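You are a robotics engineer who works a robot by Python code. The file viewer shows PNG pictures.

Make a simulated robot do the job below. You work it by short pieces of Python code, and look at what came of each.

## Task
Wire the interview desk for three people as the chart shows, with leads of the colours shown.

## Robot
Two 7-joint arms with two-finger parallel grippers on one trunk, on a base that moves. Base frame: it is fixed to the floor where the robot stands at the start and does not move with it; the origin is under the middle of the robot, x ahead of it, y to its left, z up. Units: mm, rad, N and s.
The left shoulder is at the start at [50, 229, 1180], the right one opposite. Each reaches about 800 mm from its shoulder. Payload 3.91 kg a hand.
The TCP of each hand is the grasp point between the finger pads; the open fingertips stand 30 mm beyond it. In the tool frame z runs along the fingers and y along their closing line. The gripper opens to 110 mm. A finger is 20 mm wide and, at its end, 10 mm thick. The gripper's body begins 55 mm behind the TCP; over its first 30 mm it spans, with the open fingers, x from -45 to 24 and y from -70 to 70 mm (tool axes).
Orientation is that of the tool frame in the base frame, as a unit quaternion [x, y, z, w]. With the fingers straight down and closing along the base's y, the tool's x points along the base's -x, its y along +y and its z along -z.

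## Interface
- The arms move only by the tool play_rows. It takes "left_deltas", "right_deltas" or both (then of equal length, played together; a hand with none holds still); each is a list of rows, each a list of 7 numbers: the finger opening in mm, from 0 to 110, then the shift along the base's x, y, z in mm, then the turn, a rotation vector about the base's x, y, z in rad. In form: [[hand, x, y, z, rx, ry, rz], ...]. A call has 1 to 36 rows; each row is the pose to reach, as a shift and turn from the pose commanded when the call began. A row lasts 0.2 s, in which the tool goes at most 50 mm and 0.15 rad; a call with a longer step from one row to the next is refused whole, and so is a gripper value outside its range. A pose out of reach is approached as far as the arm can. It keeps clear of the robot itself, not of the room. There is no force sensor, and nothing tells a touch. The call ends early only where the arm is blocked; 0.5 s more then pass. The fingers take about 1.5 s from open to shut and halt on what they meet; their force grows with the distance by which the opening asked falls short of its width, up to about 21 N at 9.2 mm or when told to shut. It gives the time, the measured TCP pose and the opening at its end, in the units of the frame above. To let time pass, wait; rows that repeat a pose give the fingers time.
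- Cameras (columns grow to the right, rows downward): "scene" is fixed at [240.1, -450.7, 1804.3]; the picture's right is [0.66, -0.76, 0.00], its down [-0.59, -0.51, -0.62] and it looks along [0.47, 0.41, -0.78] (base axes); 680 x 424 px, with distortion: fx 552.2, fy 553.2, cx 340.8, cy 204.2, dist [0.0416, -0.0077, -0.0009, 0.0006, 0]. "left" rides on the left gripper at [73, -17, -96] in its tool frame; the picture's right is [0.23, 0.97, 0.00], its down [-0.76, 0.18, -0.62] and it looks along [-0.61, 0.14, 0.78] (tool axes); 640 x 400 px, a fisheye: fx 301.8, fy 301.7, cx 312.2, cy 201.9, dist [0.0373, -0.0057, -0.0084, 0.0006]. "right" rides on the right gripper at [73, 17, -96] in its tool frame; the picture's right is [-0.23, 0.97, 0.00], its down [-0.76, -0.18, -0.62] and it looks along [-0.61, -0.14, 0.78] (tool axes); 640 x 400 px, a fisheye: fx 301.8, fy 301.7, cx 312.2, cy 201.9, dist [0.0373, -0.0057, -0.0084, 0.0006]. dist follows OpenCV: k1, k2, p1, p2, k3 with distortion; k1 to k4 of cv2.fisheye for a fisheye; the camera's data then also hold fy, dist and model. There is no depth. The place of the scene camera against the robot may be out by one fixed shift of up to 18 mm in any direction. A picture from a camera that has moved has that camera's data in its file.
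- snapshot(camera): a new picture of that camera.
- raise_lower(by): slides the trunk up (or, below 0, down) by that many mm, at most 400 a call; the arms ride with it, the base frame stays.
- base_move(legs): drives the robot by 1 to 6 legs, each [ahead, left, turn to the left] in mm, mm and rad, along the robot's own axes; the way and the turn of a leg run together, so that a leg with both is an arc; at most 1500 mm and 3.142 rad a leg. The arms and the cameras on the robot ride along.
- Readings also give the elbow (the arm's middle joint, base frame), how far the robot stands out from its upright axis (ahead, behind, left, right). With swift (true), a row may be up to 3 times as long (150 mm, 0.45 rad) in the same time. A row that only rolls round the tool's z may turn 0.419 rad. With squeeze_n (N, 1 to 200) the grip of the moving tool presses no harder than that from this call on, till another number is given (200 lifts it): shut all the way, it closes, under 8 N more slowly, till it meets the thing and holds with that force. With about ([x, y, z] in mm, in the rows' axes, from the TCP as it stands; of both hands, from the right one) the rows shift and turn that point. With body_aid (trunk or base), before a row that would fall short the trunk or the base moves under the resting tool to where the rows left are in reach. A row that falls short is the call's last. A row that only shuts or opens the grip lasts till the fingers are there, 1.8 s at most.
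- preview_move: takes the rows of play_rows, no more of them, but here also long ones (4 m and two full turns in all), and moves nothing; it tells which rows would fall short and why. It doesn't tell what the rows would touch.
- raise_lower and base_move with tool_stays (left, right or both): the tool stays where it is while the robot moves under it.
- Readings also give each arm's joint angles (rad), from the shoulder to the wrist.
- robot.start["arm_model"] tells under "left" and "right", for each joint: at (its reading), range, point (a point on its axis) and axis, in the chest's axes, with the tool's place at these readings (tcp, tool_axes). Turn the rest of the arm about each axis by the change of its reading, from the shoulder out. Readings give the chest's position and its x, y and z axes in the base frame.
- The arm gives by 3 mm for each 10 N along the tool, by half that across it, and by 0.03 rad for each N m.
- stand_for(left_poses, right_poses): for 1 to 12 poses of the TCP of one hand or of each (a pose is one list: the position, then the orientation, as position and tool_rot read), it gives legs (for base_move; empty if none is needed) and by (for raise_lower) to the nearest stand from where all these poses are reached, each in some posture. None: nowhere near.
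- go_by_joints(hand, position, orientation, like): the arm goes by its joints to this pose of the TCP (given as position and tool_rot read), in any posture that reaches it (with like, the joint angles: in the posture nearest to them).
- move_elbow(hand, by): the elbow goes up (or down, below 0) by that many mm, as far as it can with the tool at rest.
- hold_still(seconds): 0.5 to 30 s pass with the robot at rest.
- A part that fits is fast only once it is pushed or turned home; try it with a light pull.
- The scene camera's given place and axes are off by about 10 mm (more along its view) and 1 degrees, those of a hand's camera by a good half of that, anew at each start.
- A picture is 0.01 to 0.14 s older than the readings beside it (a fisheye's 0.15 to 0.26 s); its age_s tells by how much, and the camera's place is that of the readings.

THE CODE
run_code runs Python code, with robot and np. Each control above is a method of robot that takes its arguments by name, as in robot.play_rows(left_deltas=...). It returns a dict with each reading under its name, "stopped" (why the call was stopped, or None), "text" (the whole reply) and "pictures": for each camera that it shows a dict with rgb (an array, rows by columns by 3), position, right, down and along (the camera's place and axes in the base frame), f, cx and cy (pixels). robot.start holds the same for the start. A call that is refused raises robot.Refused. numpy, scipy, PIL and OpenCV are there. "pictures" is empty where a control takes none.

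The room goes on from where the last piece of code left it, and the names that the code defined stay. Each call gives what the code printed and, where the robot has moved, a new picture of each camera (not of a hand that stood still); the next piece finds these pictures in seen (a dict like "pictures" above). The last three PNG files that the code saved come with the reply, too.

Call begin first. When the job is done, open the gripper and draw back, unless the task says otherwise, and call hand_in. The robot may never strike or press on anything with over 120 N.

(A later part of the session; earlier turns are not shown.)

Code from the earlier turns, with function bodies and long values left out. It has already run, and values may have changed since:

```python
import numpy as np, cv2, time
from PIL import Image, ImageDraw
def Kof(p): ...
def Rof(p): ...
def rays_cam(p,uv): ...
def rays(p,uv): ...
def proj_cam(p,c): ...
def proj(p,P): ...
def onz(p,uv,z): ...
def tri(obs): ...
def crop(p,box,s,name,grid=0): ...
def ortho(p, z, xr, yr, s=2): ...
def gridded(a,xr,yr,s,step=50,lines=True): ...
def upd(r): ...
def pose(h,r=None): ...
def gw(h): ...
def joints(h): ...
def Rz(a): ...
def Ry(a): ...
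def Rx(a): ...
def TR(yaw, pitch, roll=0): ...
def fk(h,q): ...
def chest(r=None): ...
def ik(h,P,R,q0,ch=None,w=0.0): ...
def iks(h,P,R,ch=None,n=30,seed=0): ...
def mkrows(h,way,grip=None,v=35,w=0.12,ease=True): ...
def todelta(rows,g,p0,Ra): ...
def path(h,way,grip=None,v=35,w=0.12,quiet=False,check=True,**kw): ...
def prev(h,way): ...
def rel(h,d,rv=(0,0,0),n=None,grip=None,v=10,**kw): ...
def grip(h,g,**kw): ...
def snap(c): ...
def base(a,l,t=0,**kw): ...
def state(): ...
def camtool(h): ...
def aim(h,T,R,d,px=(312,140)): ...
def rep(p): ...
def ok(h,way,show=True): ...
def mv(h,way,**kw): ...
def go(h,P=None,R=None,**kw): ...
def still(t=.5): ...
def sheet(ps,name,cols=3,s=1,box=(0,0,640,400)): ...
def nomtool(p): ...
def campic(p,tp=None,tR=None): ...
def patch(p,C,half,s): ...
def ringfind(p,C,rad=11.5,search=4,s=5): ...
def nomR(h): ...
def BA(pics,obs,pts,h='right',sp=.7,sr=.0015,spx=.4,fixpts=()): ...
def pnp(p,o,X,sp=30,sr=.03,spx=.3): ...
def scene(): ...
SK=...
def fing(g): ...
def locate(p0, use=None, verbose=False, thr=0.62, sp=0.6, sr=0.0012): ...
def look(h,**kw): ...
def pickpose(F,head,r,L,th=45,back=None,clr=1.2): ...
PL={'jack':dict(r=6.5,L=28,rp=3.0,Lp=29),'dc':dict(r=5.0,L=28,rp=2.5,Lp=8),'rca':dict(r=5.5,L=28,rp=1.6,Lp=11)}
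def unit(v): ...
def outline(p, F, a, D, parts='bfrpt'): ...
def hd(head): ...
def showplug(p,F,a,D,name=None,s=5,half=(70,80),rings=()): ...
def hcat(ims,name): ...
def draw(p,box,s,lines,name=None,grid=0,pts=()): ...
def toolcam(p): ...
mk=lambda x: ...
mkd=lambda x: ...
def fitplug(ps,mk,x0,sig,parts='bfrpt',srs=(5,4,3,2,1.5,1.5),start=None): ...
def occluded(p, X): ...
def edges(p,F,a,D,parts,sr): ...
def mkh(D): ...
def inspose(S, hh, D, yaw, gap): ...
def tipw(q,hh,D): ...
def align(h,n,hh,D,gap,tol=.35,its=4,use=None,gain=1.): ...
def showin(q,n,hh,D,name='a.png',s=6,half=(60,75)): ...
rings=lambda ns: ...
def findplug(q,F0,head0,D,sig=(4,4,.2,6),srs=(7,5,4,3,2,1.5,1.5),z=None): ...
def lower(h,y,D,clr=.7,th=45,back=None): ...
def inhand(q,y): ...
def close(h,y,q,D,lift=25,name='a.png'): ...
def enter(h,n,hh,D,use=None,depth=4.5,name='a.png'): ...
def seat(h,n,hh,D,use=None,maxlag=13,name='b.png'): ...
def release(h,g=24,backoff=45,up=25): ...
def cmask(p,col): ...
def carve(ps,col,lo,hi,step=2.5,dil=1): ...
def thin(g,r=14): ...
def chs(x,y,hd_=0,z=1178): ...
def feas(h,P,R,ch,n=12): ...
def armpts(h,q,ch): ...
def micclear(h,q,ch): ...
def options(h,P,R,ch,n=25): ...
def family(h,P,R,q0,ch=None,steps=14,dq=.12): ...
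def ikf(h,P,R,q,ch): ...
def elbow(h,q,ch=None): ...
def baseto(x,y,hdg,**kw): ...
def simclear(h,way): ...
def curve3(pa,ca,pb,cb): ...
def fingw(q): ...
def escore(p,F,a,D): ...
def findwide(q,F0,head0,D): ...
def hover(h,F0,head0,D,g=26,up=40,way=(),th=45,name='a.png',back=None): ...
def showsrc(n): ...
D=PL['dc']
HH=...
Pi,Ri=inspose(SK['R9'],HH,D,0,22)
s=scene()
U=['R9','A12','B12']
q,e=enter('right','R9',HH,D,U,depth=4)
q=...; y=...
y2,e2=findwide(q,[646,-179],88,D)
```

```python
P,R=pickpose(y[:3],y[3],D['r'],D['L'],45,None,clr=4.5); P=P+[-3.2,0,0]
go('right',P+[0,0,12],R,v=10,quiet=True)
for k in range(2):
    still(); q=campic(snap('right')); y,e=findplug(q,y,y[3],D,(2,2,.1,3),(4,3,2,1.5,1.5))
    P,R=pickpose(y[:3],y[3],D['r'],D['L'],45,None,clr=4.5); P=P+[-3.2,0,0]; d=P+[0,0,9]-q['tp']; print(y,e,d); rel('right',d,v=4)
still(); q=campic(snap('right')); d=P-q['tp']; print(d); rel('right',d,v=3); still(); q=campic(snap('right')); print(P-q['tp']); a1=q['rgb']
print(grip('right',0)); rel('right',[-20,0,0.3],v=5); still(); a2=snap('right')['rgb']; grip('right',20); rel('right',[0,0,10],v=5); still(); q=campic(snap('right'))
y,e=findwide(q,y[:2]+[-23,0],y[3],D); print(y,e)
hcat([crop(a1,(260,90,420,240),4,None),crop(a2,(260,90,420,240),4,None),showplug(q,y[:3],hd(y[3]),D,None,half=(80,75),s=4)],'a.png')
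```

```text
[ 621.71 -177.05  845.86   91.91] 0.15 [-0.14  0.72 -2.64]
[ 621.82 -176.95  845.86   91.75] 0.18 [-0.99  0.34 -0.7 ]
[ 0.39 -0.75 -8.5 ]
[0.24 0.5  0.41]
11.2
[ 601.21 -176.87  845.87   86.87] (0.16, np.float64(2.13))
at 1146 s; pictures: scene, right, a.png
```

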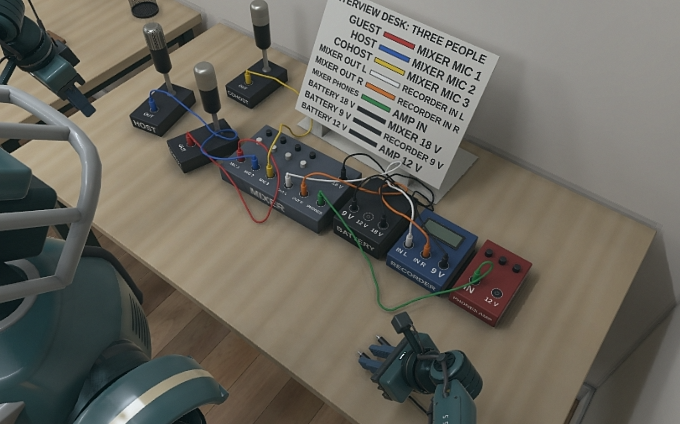

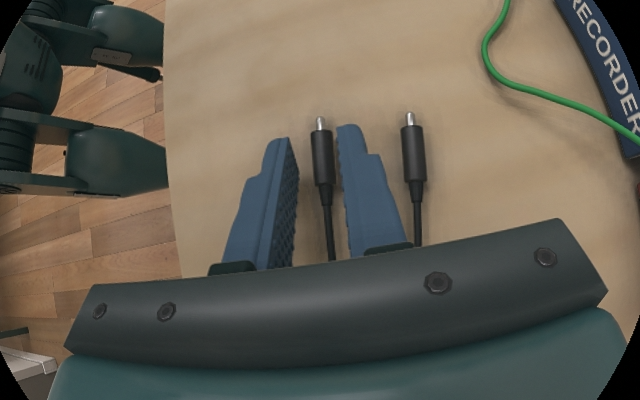

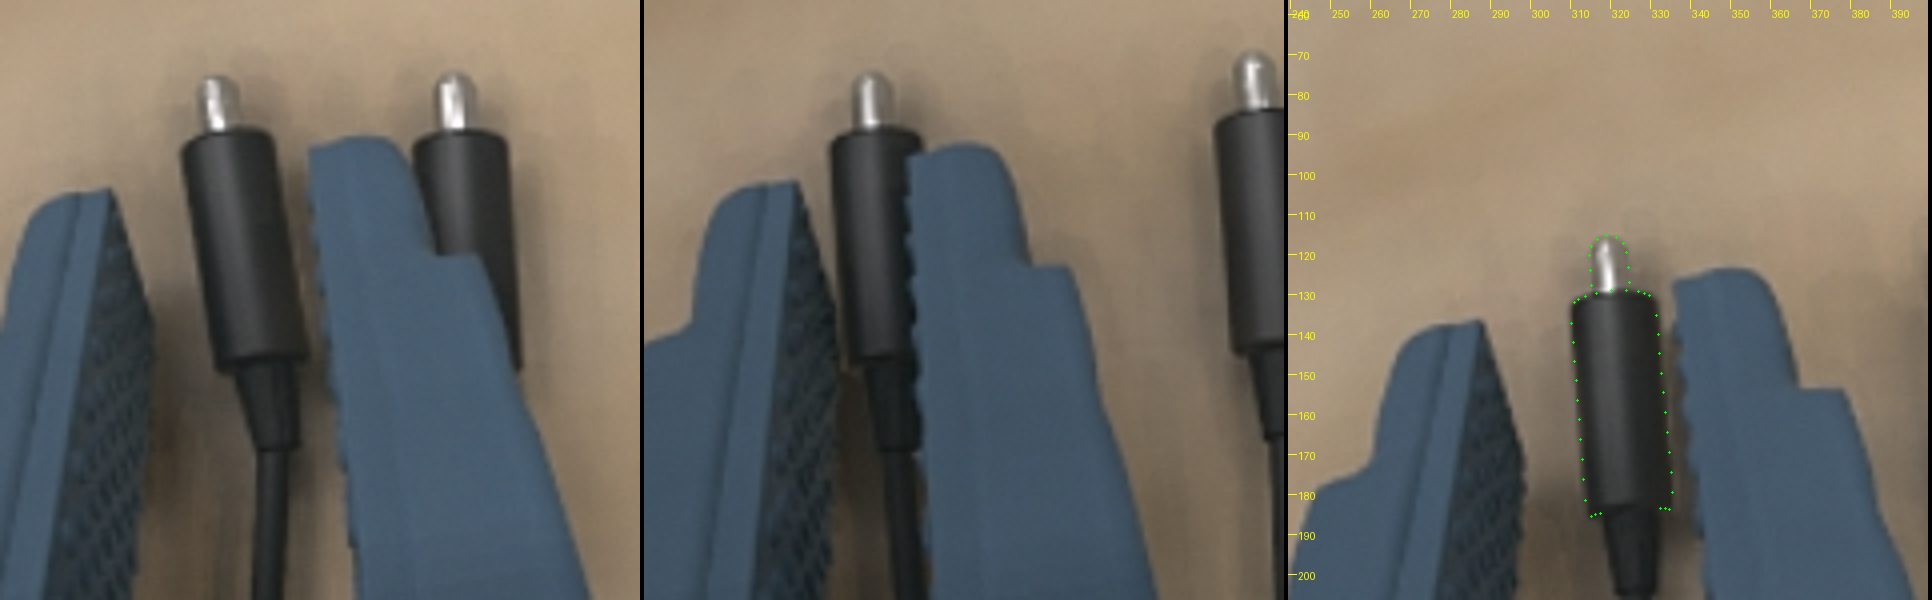

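```python
y,q=lower('right',y,D); HH=close('right',y,q,D,name='b.png')
Pi,Ri=inspose(SK['A12'],HH,D,-12,22)
way=[(np.array([660,-160,945.]),TR(-80,-32)),(np.array([730,-190,1010.]),TR(-50,5))]
print(ok('right',way+[(np.array([790,-280,1030.]),TR(-20,38)),(Pi+[-3,-5,35],Ri),(Pi,Ri),(Pi-[0,0,35],Ri)]))
mv('right',way,v=16,w=.08)
```

```text
lower [ 601.41 -176.31  845.86   86.8 ] 0.17 d [-0.48  0.72 -9.43] [ 0.2  -0.41 -0.31]
lower [ 601.05 -176.6   845.86   86.43] 0.16 d [-0.14  0.1   0.92] [ 0.01  0.19 -0.36]
lower [ 600.89 -177.53  845.86   86.73] 0.18 d [-0.05 -0.05 -0.08] [ 0.05  0.17 -0.05]
grip 10.7 10.7 h0 [-6.14 -0.1  27.08 45.04  0.2 ] hh [-6.01 -0.11 27.06 45.07  0.19] 0.36
True
right at [ 729.9 -191.2 1011.5] err [-0.1 -1.2  1.5] 0.0054 grip 10.7 q [ 1.76  0.76 -1.76  1.53 -1.52  1.52 -1.52]
at 1158 s; pictures: scene, right, b.png
```

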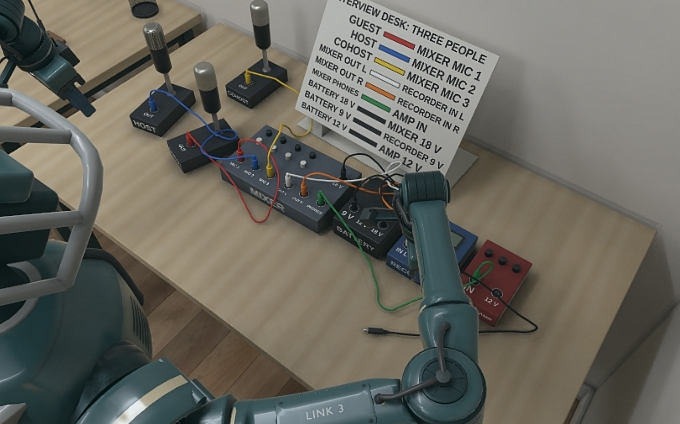

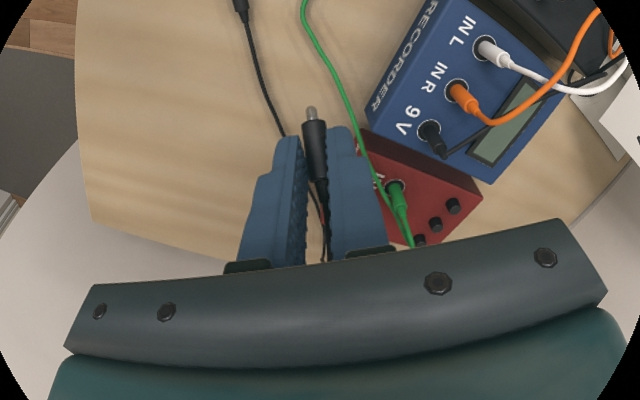

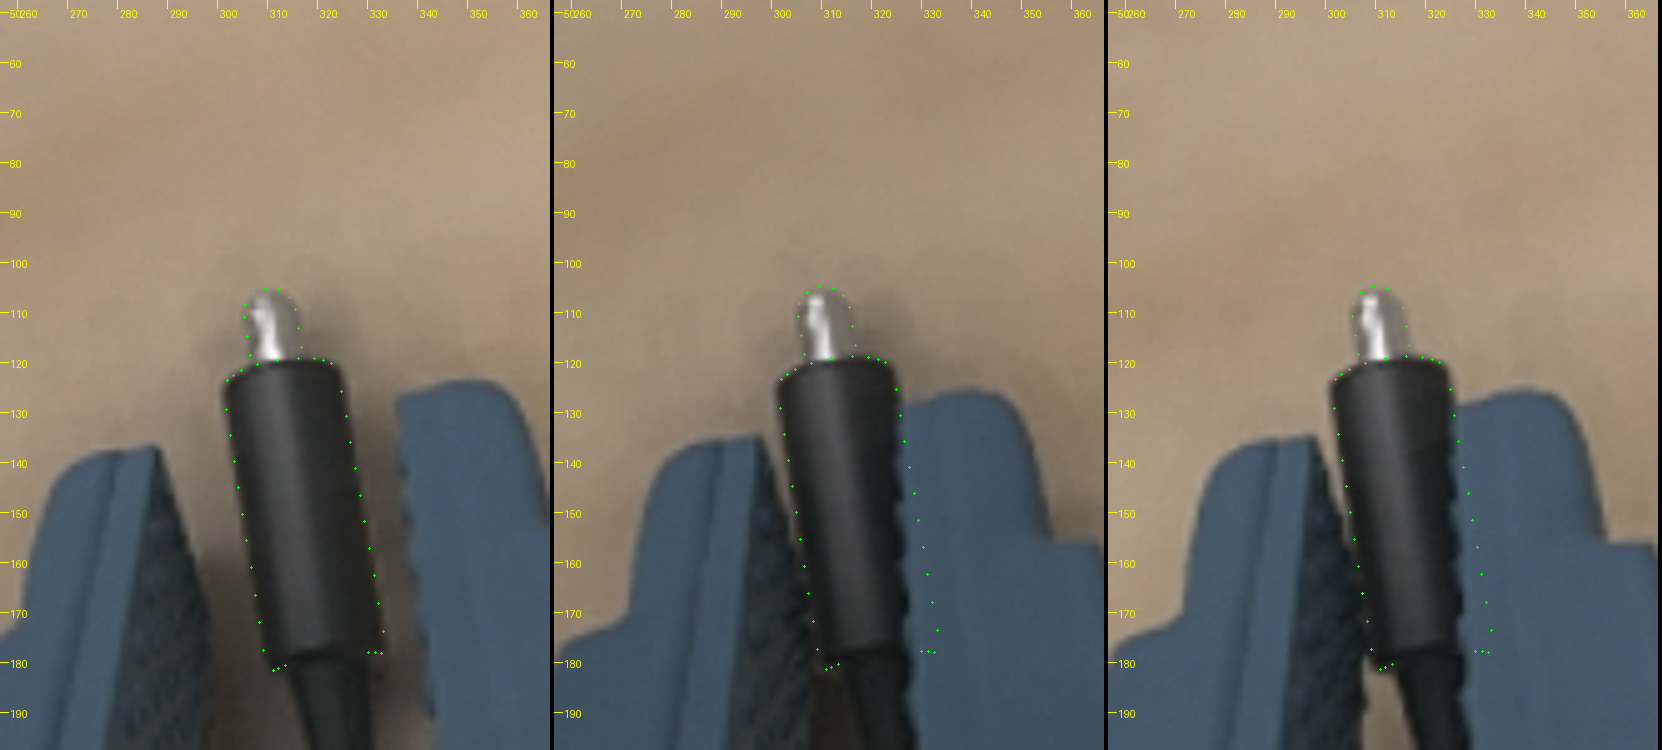

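```python
mv('right',[(np.array([790,-280,1030.]),TR(-20,38)),(Pi+[-3,-5,35],Ri),(Pi,Ri)],v=16,w=.08)
q=look('right',use=['A12'],verbose=True); print(list(q['rings']), tipw(q,HH,D)[0]-SK['A12'])
s=scene(); crop(s,(330,190,630,424),5,'a.png'); state()
```

```text
right at [ 828.  -295.8  950.1] err [ 0.12 -0.37 -1.33] 0.0101 grip 10.7 q [ 1.63  0.95 -1.93  1.55 -2.29  0.82 -1.93]
locate ['A12'] corr [0.06 0.18 0.01] [ 0.04 -0.02  0.02] res 0.006
['A12'] [-0.74 -0.42 19.64]
left [ 516.8  415.2 1170.2] z [ 0.26 -0.   -0.97] g 20.8 q [ 2.52  1.49 -1.83  2.2  -1.26  1.88 -2.39] elb [281.1, 596.3, 1201.7]
right [ 827.8 -295.9  950.1] z [ 0.69 -0.15 -0.71] g 10.7 q [ 1.63  0.95 -1.93  1.55 -2.29  0.82 -1.93] elb [450.6, -410.6, 1173.4]
base [204.3, 55.4, 0.004] chest [201.9, 59.2, 1170.6] [656.0, 295.0, 599.0, 538.0] [-389.0, 114.0]
at 1164 s; pictures: scene, right, a.png
```

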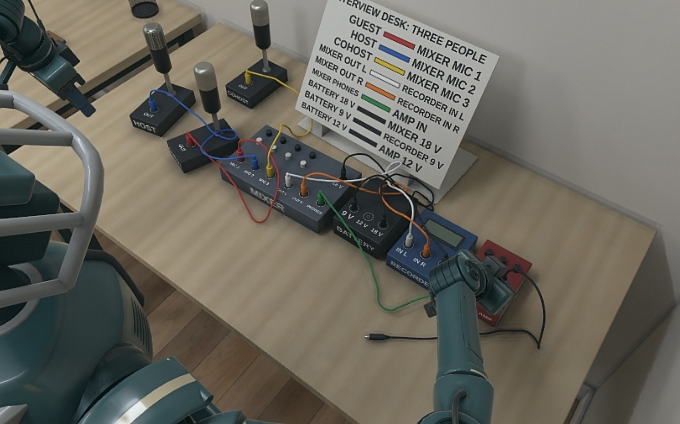

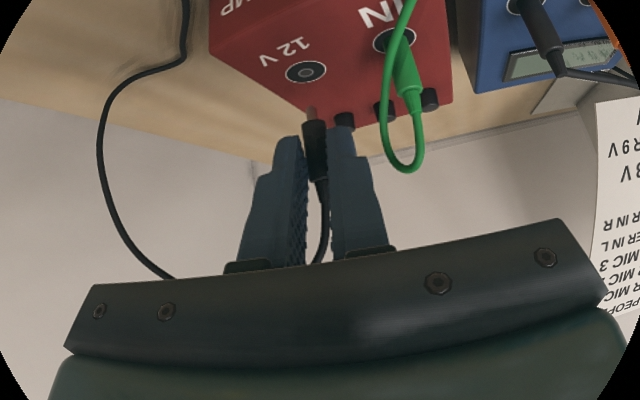

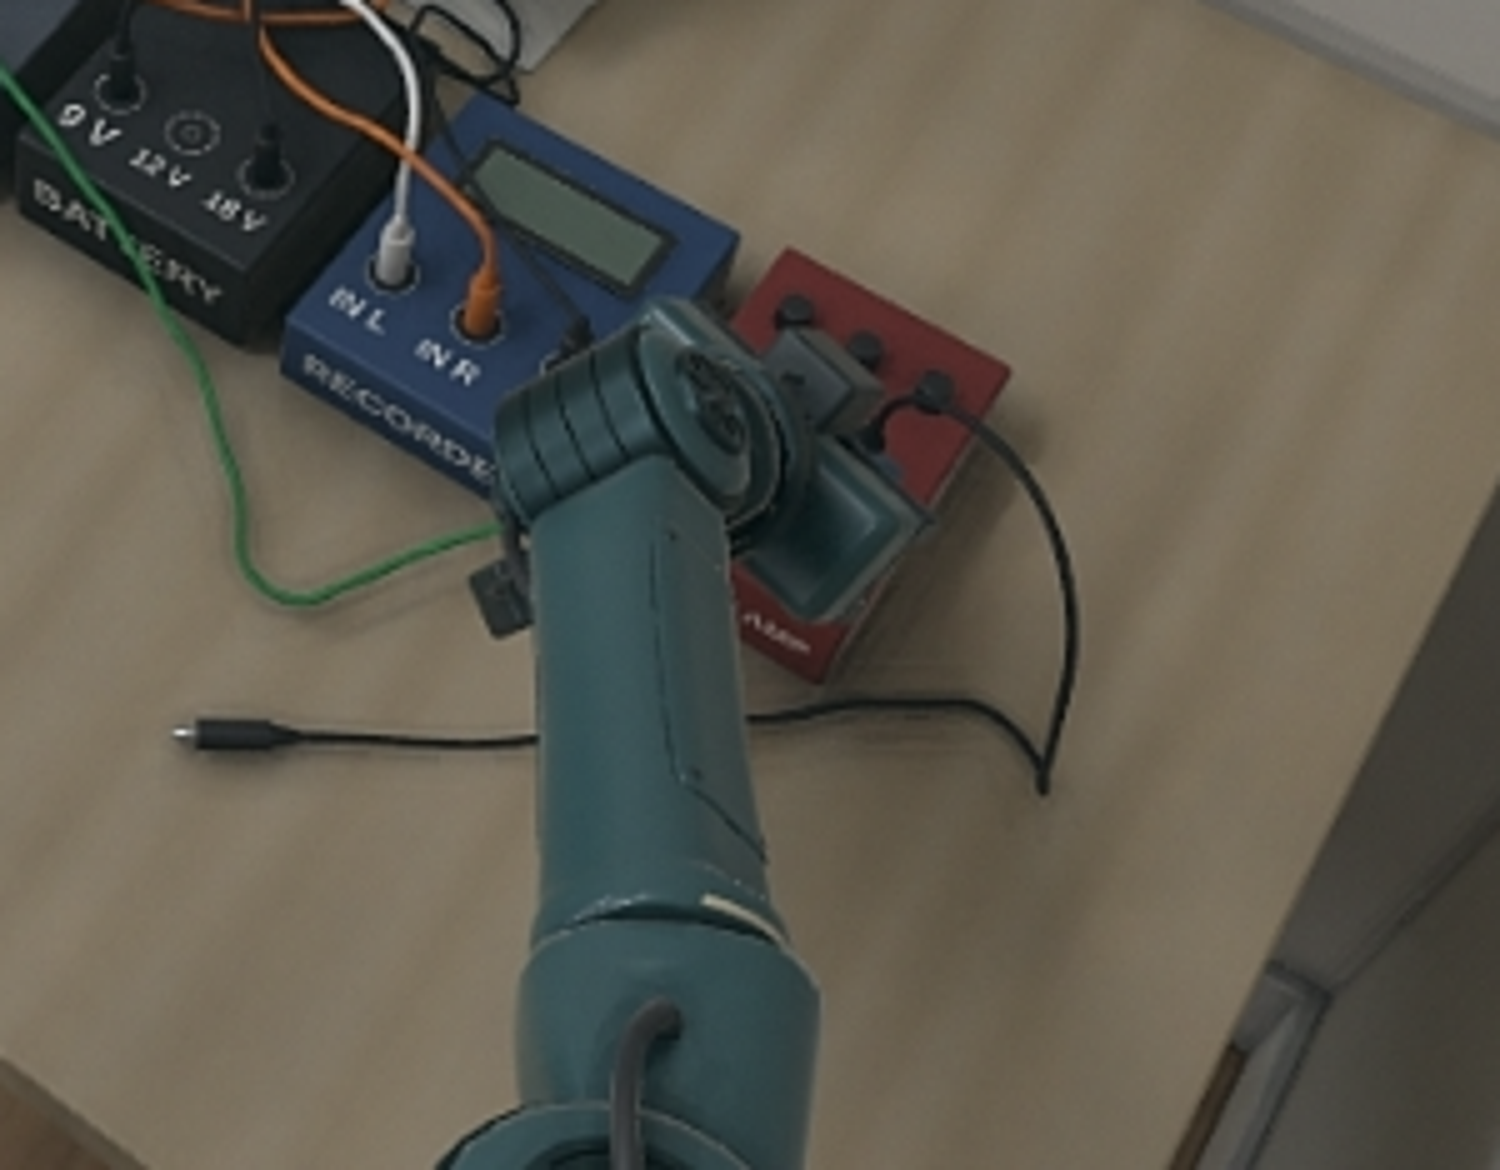

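```python
U=['A12','AI','R9']
q=look('right',use=U,verbose=True); print(tipw(q,HH,D)[0]-SK['A12'])
q,e=enter('right','A12',HH,D,U,depth=4)
if e[2]<-2.0 and np.linalg.norm(e[:2])<1.3: okk=seat('right','A12',HH,D,U)
```

```text
locate ['A12', 'AI'] corr [-0.    0.15  0.16] [ 0.13 -0.01 -0.05] res 0.0165
[-0.76 -0.55 19.9 ]
align A12 err [  0.75   0.54 -10.88] tilt [-0.3   0.27] ['A12', 'AI']
align A12 err [-1.05  0.58 -0.52] tilt [-0.31  0.3 ] ['A12', 'AI', 'R9']
align A12 err [-0.95  0.58 -6.9 ] tilt [-0.32  0.29] ['A12', 'AI', 'R9']
align A12 err [ 0.1  -0.43 -0.03] tilt [-0.3   0.28] ['A12', 'AI', 'R9']
align A12 err [-0.08 -0.37 -0.36] tilt [-0.3   0.29] ['A12', 'AI', 'R9']
align A12 err [-0.04 -0.35 -0.26] tilt [-0.3  0.3] ['A12', 'AI', 'R9']
entered [ 0.28 -0.16 -2.57] [0.02 0.19] ['A12', 'AI', 'R9']
seat cmd -10.0 [ 0.39 -0.11 -4.71] [0.28 0.08] ['A12', 'AI', 'R9']
seat cmd -16.0 [ 1.13  0.19 -9.88] [0.49 0.07] ['R9']
seat cmd -18.0 [ 1.03  0.17 -9.93] [ 0.66 -0.01] ['R9']
done True after light pull [  1.4    0.4  -10.09] ['R9']
at 1177 s; pictures: scene, right, a.png, b.png
```

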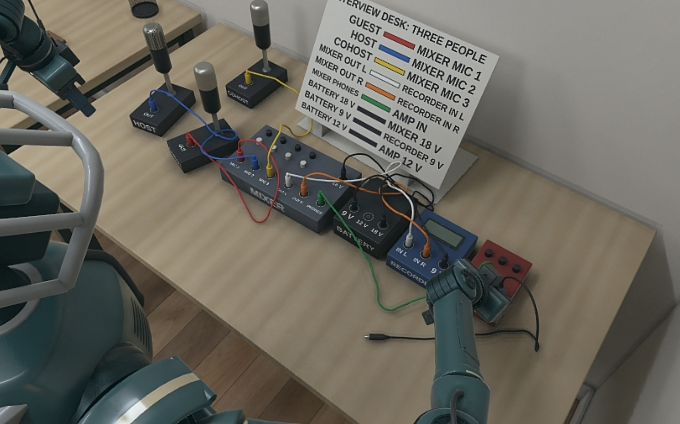

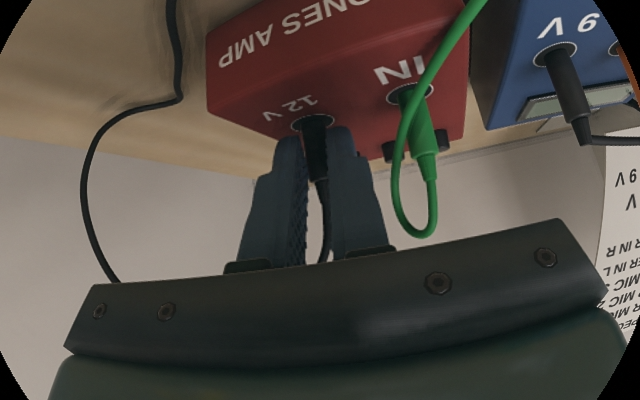

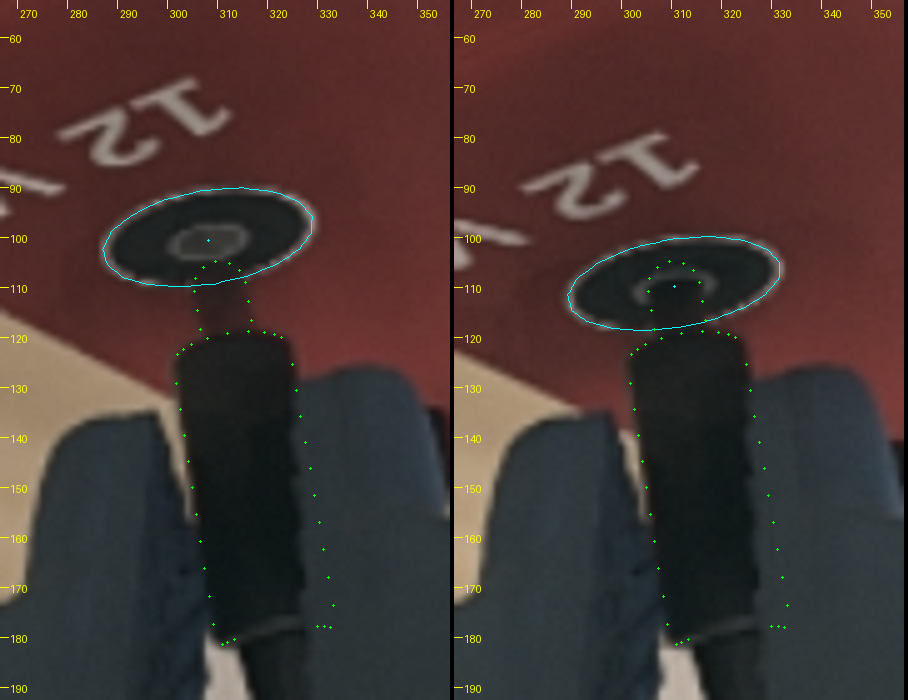

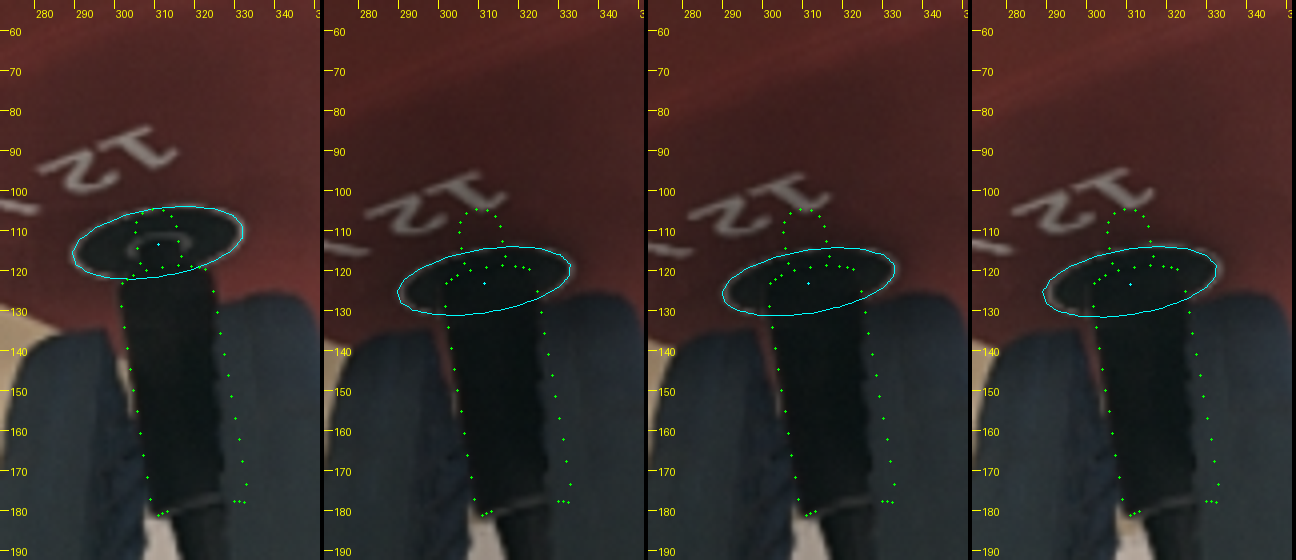

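```python
q=release('right',g=21,backoff=42,up=34)
s=scene(); F=onz(s,(369,336.6),846); B=onz(s,(383,337),846); head=np.degrees(np.arctan2(*(F-B)[1::-1])); print(F,B,head)
y,q=hover('right',F[:2],head,D,g=24,way=[(np.array([715,-270,1030.]),TR(-25,25)),(np.array([660,-205,980.]),TR(-50,-25))])
```

```text
[ 638.18 -163.82  846.  ] [ 654.85 -184.19  846.  ] 129.28754787363548
right at [ 660.6 -191.2  907.8] err [ 0.35 -0.41 -1.48] 0.0112 grip 23.9 q [ 1.39  0.83 -1.71  1.21 -0.85  1.56 -1.99]
plug [ 637.36 -164.12  845.91  129.8 ] (0.19, np.float64(2.3)) ['RR']
at 1187 s; pictures: scene, right, a.png
```

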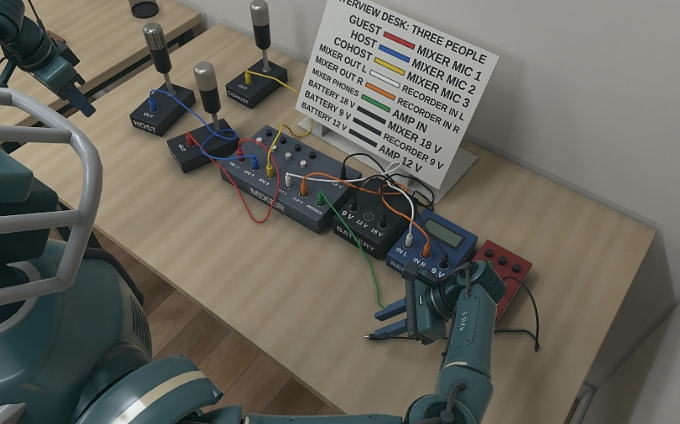

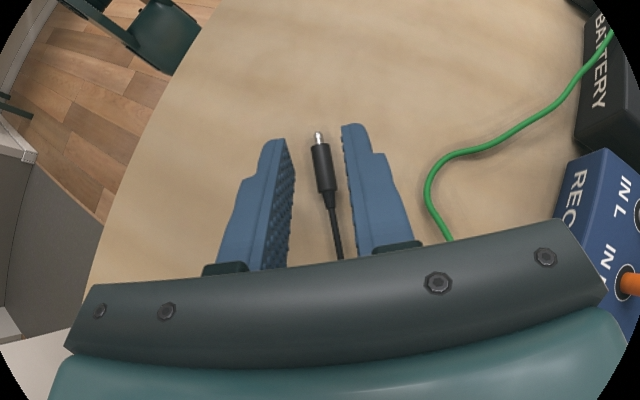

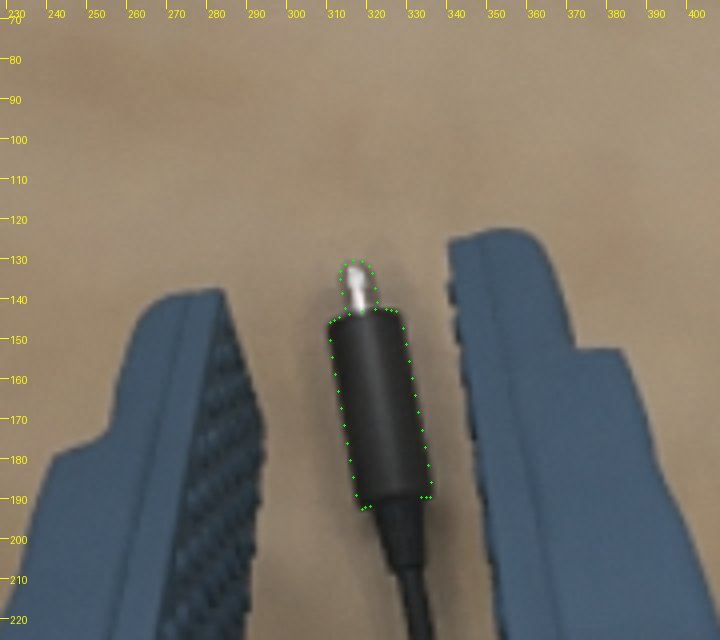

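```python
y,q=lower('right',y,D); HH=close('right',y,q,D,name='b.png')
Pi,Ri=inspose(SK['B12'],HH,D,4,22)
mv('right',[(np.array([640,-110,975.]),TR(-35,-10)),(np.array([700,0,1010.]),TR(0,36)),(Pi+[-25,0,28],Ri),(Pi,Ri)],v=16,w=.08)
q=look('right',use=['B12','B9','B18'],verbose=True); print(list(q['rings']), tipw(q,HH,D)[0]-SK['B12'])
s=scene(); crop(s,(280,130,580,380),5,'a.png')
```

```text
lower [ 637.85 -164.48  845.88  130.03] 0.29 d [-0.39 -0.97 -9.2 ] [-0.14 -0.19  0.15]
lower [ 637.08 -164.42  845.88  129.72] 0.31 d [-0.01  0.04  0.09] [-0.2  -0.23 -0.08]
grip 10.6 10.6 h0 [-6.1  -0.1  26.98 44.7   0.2 ] hh [-6.09 -0.12 26.93 44.71  0.18] 0.27
right at [800.  -10.  966.4] err [ 0.23 -1.52 -0.27] 0.006 grip 10.6 q [ 1.73  0.39 -1.98  1.64 -2.29  1.01 -1.62]
locate ['B12', 'B9', 'B18'] corr [-0.27  0.46  0.51] [0.   0.02 0.08] res 0.096
['B12', 'B9', 'B18'] [-0.54 -0.04 22.41]
at 1203 s; pictures: scene, right, b.png, a.png
```

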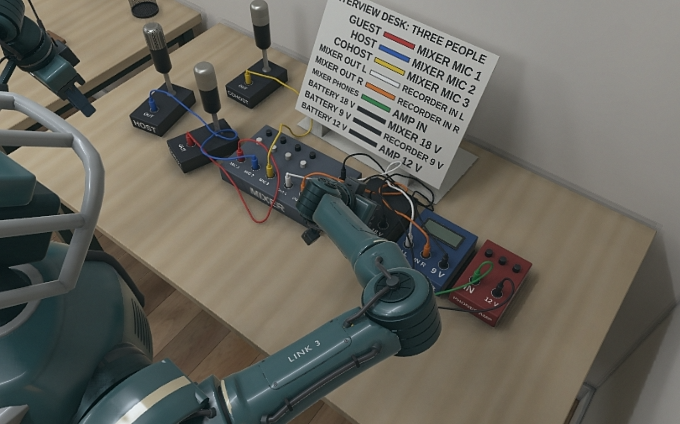

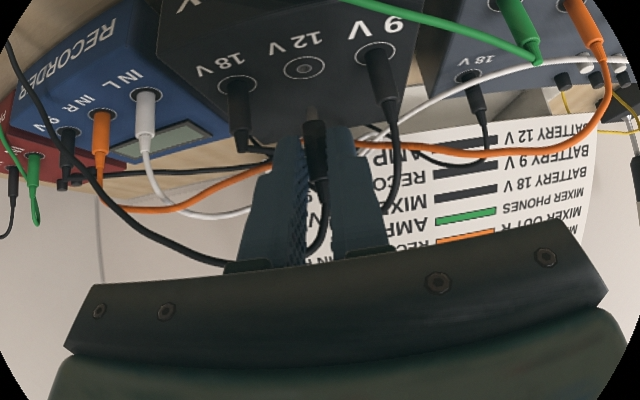

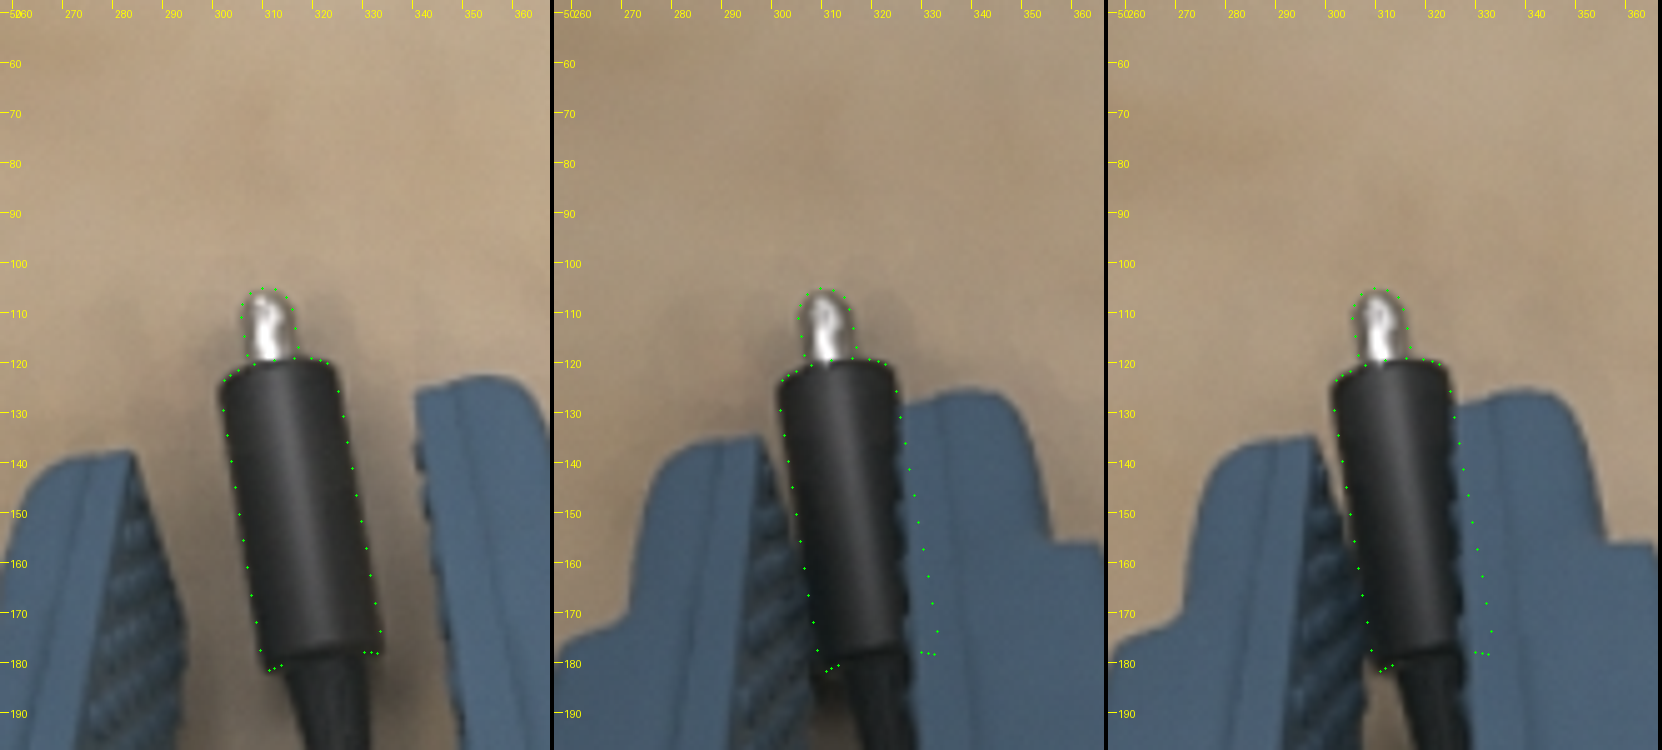

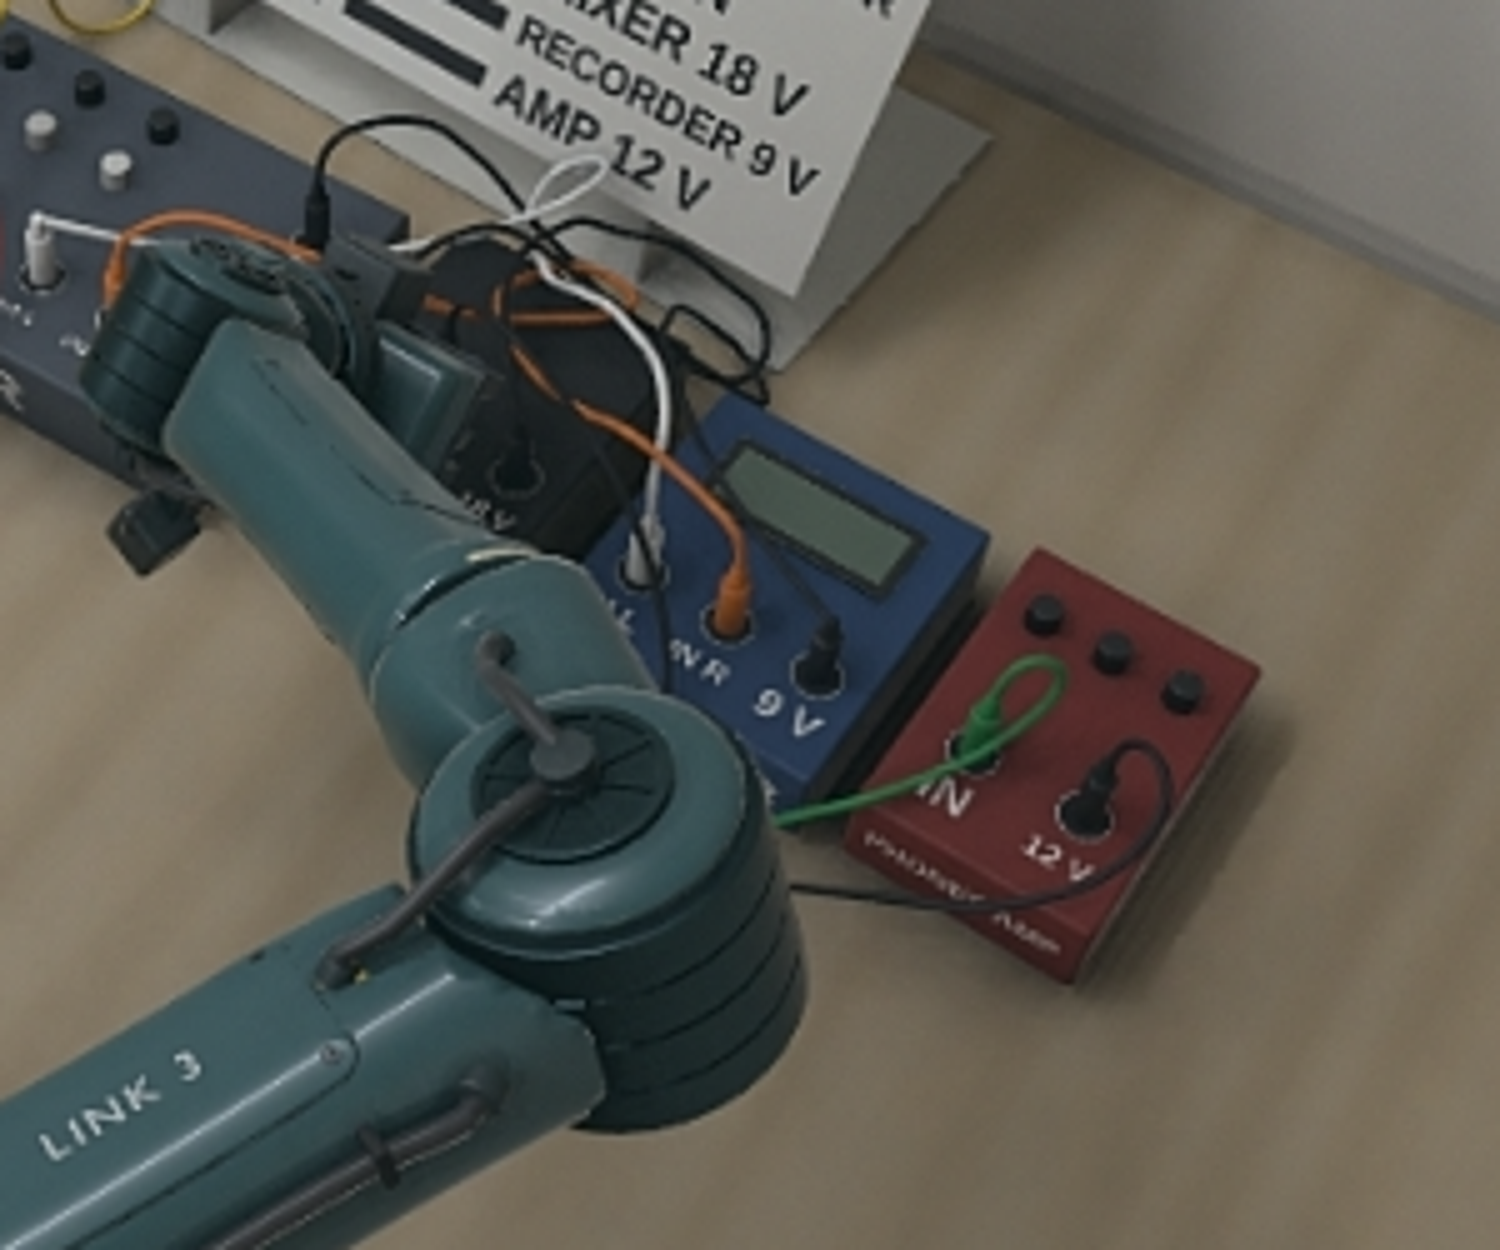

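```python
U=['B12','B9','B18']
q,e=enter('right','B12',HH,D,U,depth=4)
if e[2]<-2.0 and np.linalg.norm(e[:2])<1.3: okk=seat('right','B12',HH,D,U)
```

```text
align B12 err [  0.61   0.13 -13.52] tilt [0.   0.07] ['B12', 'B9', 'B18']
align B12 err [-0.09 -0.5   0.57] tilt [-0.01  0.06] ['B12', 'B9', 'B18']
align B12 err [-0.07 -0.58 -6.05] tilt [-0.01  0.06] ['B12', 'B9', 'B18']
align B12 err [0.22 0.87 0.32] tilt [0.   0.05] ['B12', 'B9', 'B18']
align B12 err [-0.05 -0.66 -0.89] tilt [0.02 0.05] ['B12', 'B9', 'B18']
align B12 err [0.28 0.65 0.31] tilt [-0.04  0.05] ['B12', 'B9', 'B18']
entered [-0.1  -0.16 -2.33] [0.24 0.07] ['B12', 'B9', 'B18']
seat cmd -10.0 [ 0.1   0.06 -5.89] [0.56 0.19] []
seat cmd -15.4 [ 0.51  0.07 -9.31] [0.77 0.19] ['B9', 'B18']
seat cmd -17.4 [ 0.62  0.09 -9.85] [0.99 0.24] ['B9', 'B18']
seat cmd -19.4 [ 0.61  0.14 -9.88] [1.08 0.15] ['B9', 'B18']
done True after light pull [ 0.3   0.06 -9.9 ] ['B9', 'B18']
at 1217 s; pictures: scene, right, a.png, b.png
```

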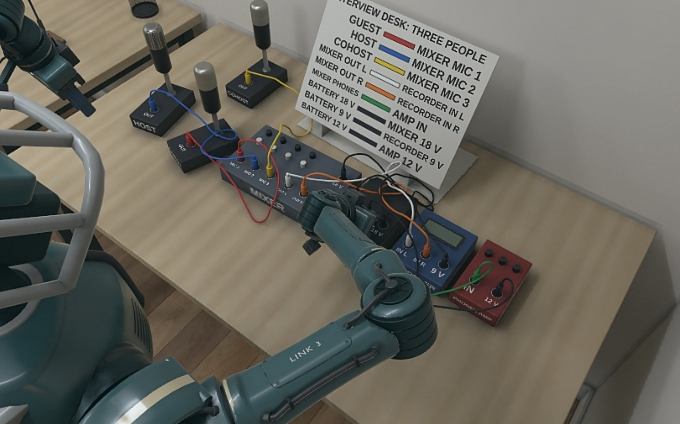

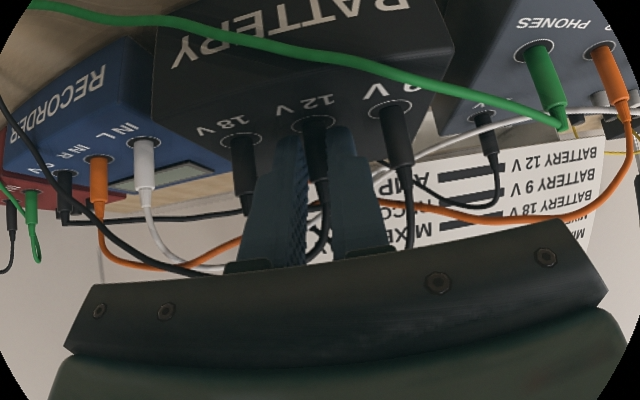

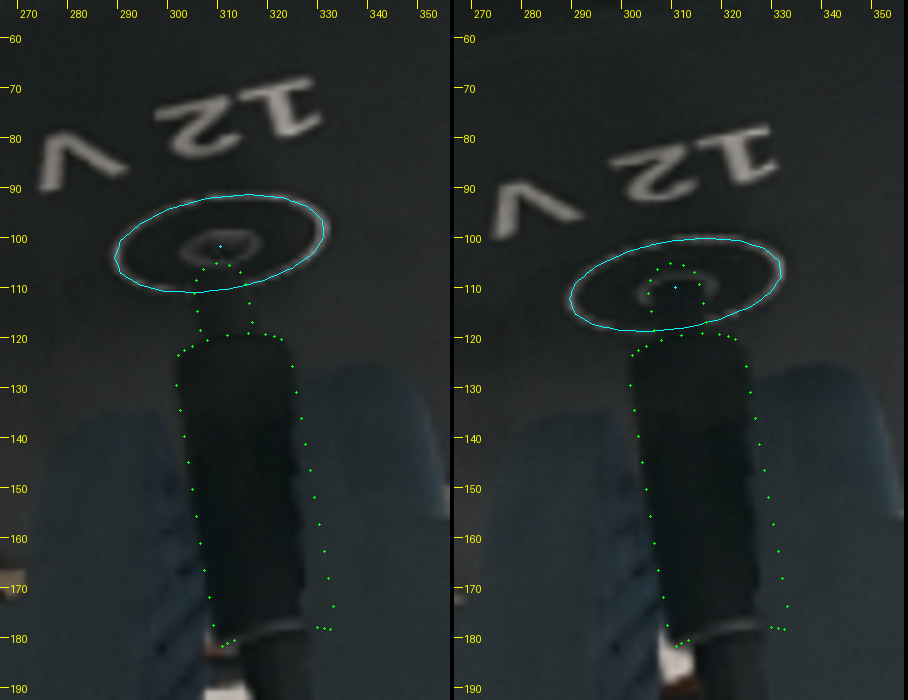

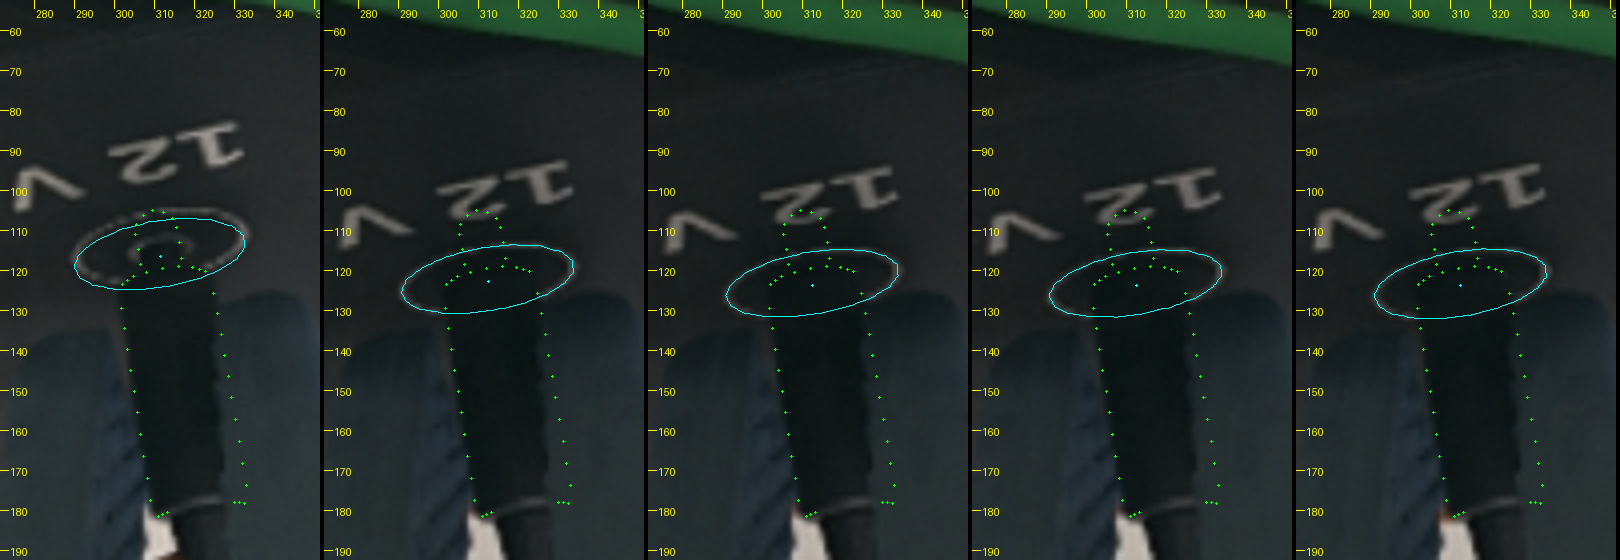

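```python
q=release('right',g=18,backoff=45,up=32)
mv('right',[(np.array([690,-10,1000.]),TR(0,35))],v=18,w=.1)
grip('right',100)
V={}
for k,(P,R) in {'amp':([720,-260,1000.],TR(-5,35)),'rec':([705,-140,1000.],TR(0,35)),'bat':([700,-10,1005.],TR(0,35)),'mix':([665,135,1000.],TR(0,35)),'mic':([640,280,1000.],TR(0,35))}.items():
    mv('right',[(np.array(P),R)],v=25,w=.1); V[k]=look('right')
TY={n:('dc' if n in('B9','B12','B18','M18','R9','A12') else 'jack' if n in('M1','M2','M3','GU','HO','CO') else 'rca') for n in SK}
def chk(q,n,s=4,half=(32,48)):
    Dn=PL[TY[n]]; S=np.array(SK[n],float); c=proj(q,np.array([S+[0,0,15]]))[0]
    box=(int(c[0]-half[0]),int(c[1]-half[1]),int(c[0]+half[0]),int(c[1]+half[1]))
    a=(255*(q['rgb']/255.)**.65).astype(np.uint8); im=crop(a,box,s,None); d=ImageDraw.Draw(im)
    for z in (0,Dn['L']):
        t=np.linspace(0,2*np.pi,20); pts=S+np.c_[Dn['r']*np.cos(t),Dn['r']*np.sin(t),np.full(20,z)]
        for u,v in proj(q,pts): x,yv=(u-box[0]+.5)*s,(v-box[1]+.5)*s; d.ellipse([x-1,yv-1,x+1,yv+1],fill=(0,255,255))
    d.text((3,3),n,fill=(255,255,0)); return im.rotate(180)
hcat([chk(V['amp'],'A12'),chk(V['amp'],'AI'),chk(V['rec'],'R9'),chk(V['rec'],'RR'),chk(V['rec'],'RL'),chk(V['bat'],'B18'),chk(V['bat'],'B12')],'a.png')
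hcat([chk(V['bat'],'B9'),chk(V['bat'],'M18'),chk(V['mix'],'PH'),chk(V['mix'],'OR'),chk(V['mix'],'OL'),chk(V['mic'],'M3'),chk(V['mic'],'M2')],'b.png')
Image.fromarray(np.vstack([np.hstack([V[a]['rgb'][:250],V[b]['rgb'][:250]]) for a,b in(('amp','rec'),('bat','mix'))])).rotate(180).resize((1920,750),Image.BICUBIC).save('c.png')
```

```text
right at [ 688.1   -8.9 1000.7] err [-1.9  1.1  0.7] 0.0035 grip 18.2 q [ 1.84  0.47 -1.91  2.   -2.08  1.27 -1.49]
right at [ 721.2 -260.2  998.7] err [ 1.2 -0.2 -1.3] 0.0043 grip 100.2 q [ 1.93  1.15 -2.05  1.97 -2.03  1.02 -2.08]
right at [ 703.7 -140.2 1000.9] err [-1.3 -0.2  0.9] 0.0059 grip 100.2 q [ 1.88  0.88 -1.99  2.08 -2.1   1.13 -1.78]
right at [ 700.5   -9.4 1003.8] err [ 0.5  0.6 -1.2] 0.0066 grip 100.2 q [ 1.85  0.47 -1.91  1.95 -2.05  1.25 -1.53]
right at [ 664.7  136.2 1001. ] err [-0.3  1.2  1. ] 0.0065 grip 100.2 q [ 1.8   0.01 -1.83  1.7  -1.99  1.38 -1.35]
PREVIEW 2 right hand would fall short: row 2 (row 2: joint 2 at its end (1 is at the shoulder); short by 5.0 mm and 0.0 rad; no clear posture reaches the last pose from here; it does with the base 71.0 mm ahead and 71.0 to the left; it does with the tool turned by [0.157, 0.192, 0.105] rad about the base axes; with body_aid the robot looks for a place from which the rows are in reach)
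Traceback (most recent call last):
  File "code152", line 6, in <module>
    mv('right',[(np.array(P),R)],v=25,w=.1); V[k]=look('right')
    ~~^^^^^^^^^^^^^^^^^^^^^^^^^^^^^^^^^^^^^
RuntimeError: preview says short
at 1236 s; pictures: scene, right
```

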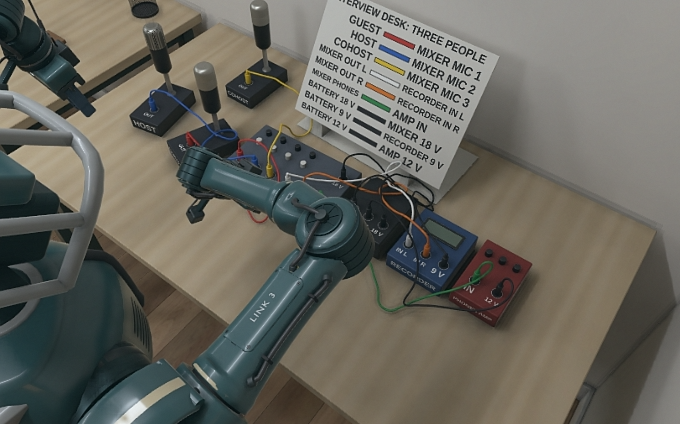

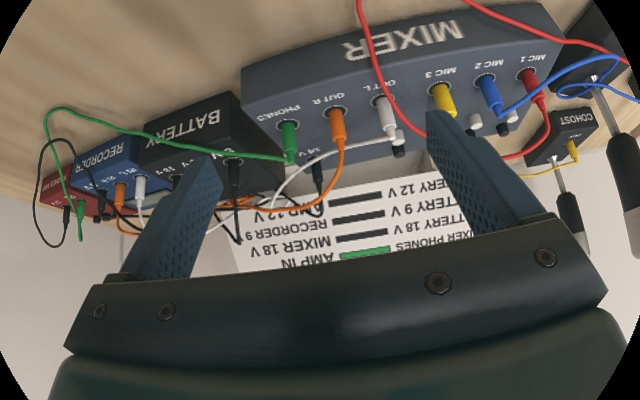

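```python
mv('right',[(np.array([660,215,1005.]),TR(30,35))],v=22,w=.1); V['mic']=look('right')
TY={n:('dc' if n in('B9','B12','B18','M18','R9','A12') else 'jack' if n in('M1','M2','M3','GU','HO','CO') else 'rca') for n in SK}
def chk(q,n,s=4,half=(32,48)):
    Dn=PL[TY[n]]; S=np.array(SK[n],float); c=proj(q,np.array([S+[0,0,15]]))[0]
    box=(int(c[0]-half[0]),int(c[1]-half[1]),int(c[0]+half[0]),int(c[1]+half[1]))
    a=(255*(q['rgb']/255.)**.65).astype(np.uint8); im=crop(a,box,s,None); d=ImageDraw.Draw(im)
    for z in (0,Dn['L']):
        t=np.linspace(0,2*np.pi,20); pts=S+np.c_[Dn['r']*np.cos(t),Dn['r']*np.sin(t),np.full(20,z)]
        for u,v in proj(q,pts): x,yv=(u-box[0]+.5)*s,(v-box[1]+.5)*s; d.ellipse([x-1,yv-1,x+1,yv+1],fill=(0,255,255))
    im=im.rotate(180); ImageDraw.Draw(im).text((3,3),n,fill=(255,255,0)); return im
hcat([chk(V['amp'],'A12'),chk(V['amp'],'AI'),chk(V['rec'],'R9'),chk(V['rec'],'RR'),chk(V['rec'],'RL'),chk(V['bat'],'B18'),chk(V['bat'],'B12')],'a.png')
hcat([chk(V['bat'],'B9'),chk(V['mix'],'M18'),chk(V['mix'],'PH'),chk(V['mix'],'OR'),chk(V['mix'],'OL'),chk(V['mic'],'M3'),chk(V['mic'],'M2')],'b.png')
hcat([chk(V['mic'],'M1'),chk(V['mic'],'GU'),chk(V['mic'],'HO',8,(16,24)),chk(V['mic'],'CO',8,(16,24))],'c.png')
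```

```text
right at [ 659.7  213.3 1005.8] err [-0.3 -1.7  0.8] 0.0067 grip 100.2 q [ 1.77 -0.05 -1.79  1.59 -1.97  1.1  -1.85]
at 1239 s; pictures: scene, right, a.png, b.png, c.png
```

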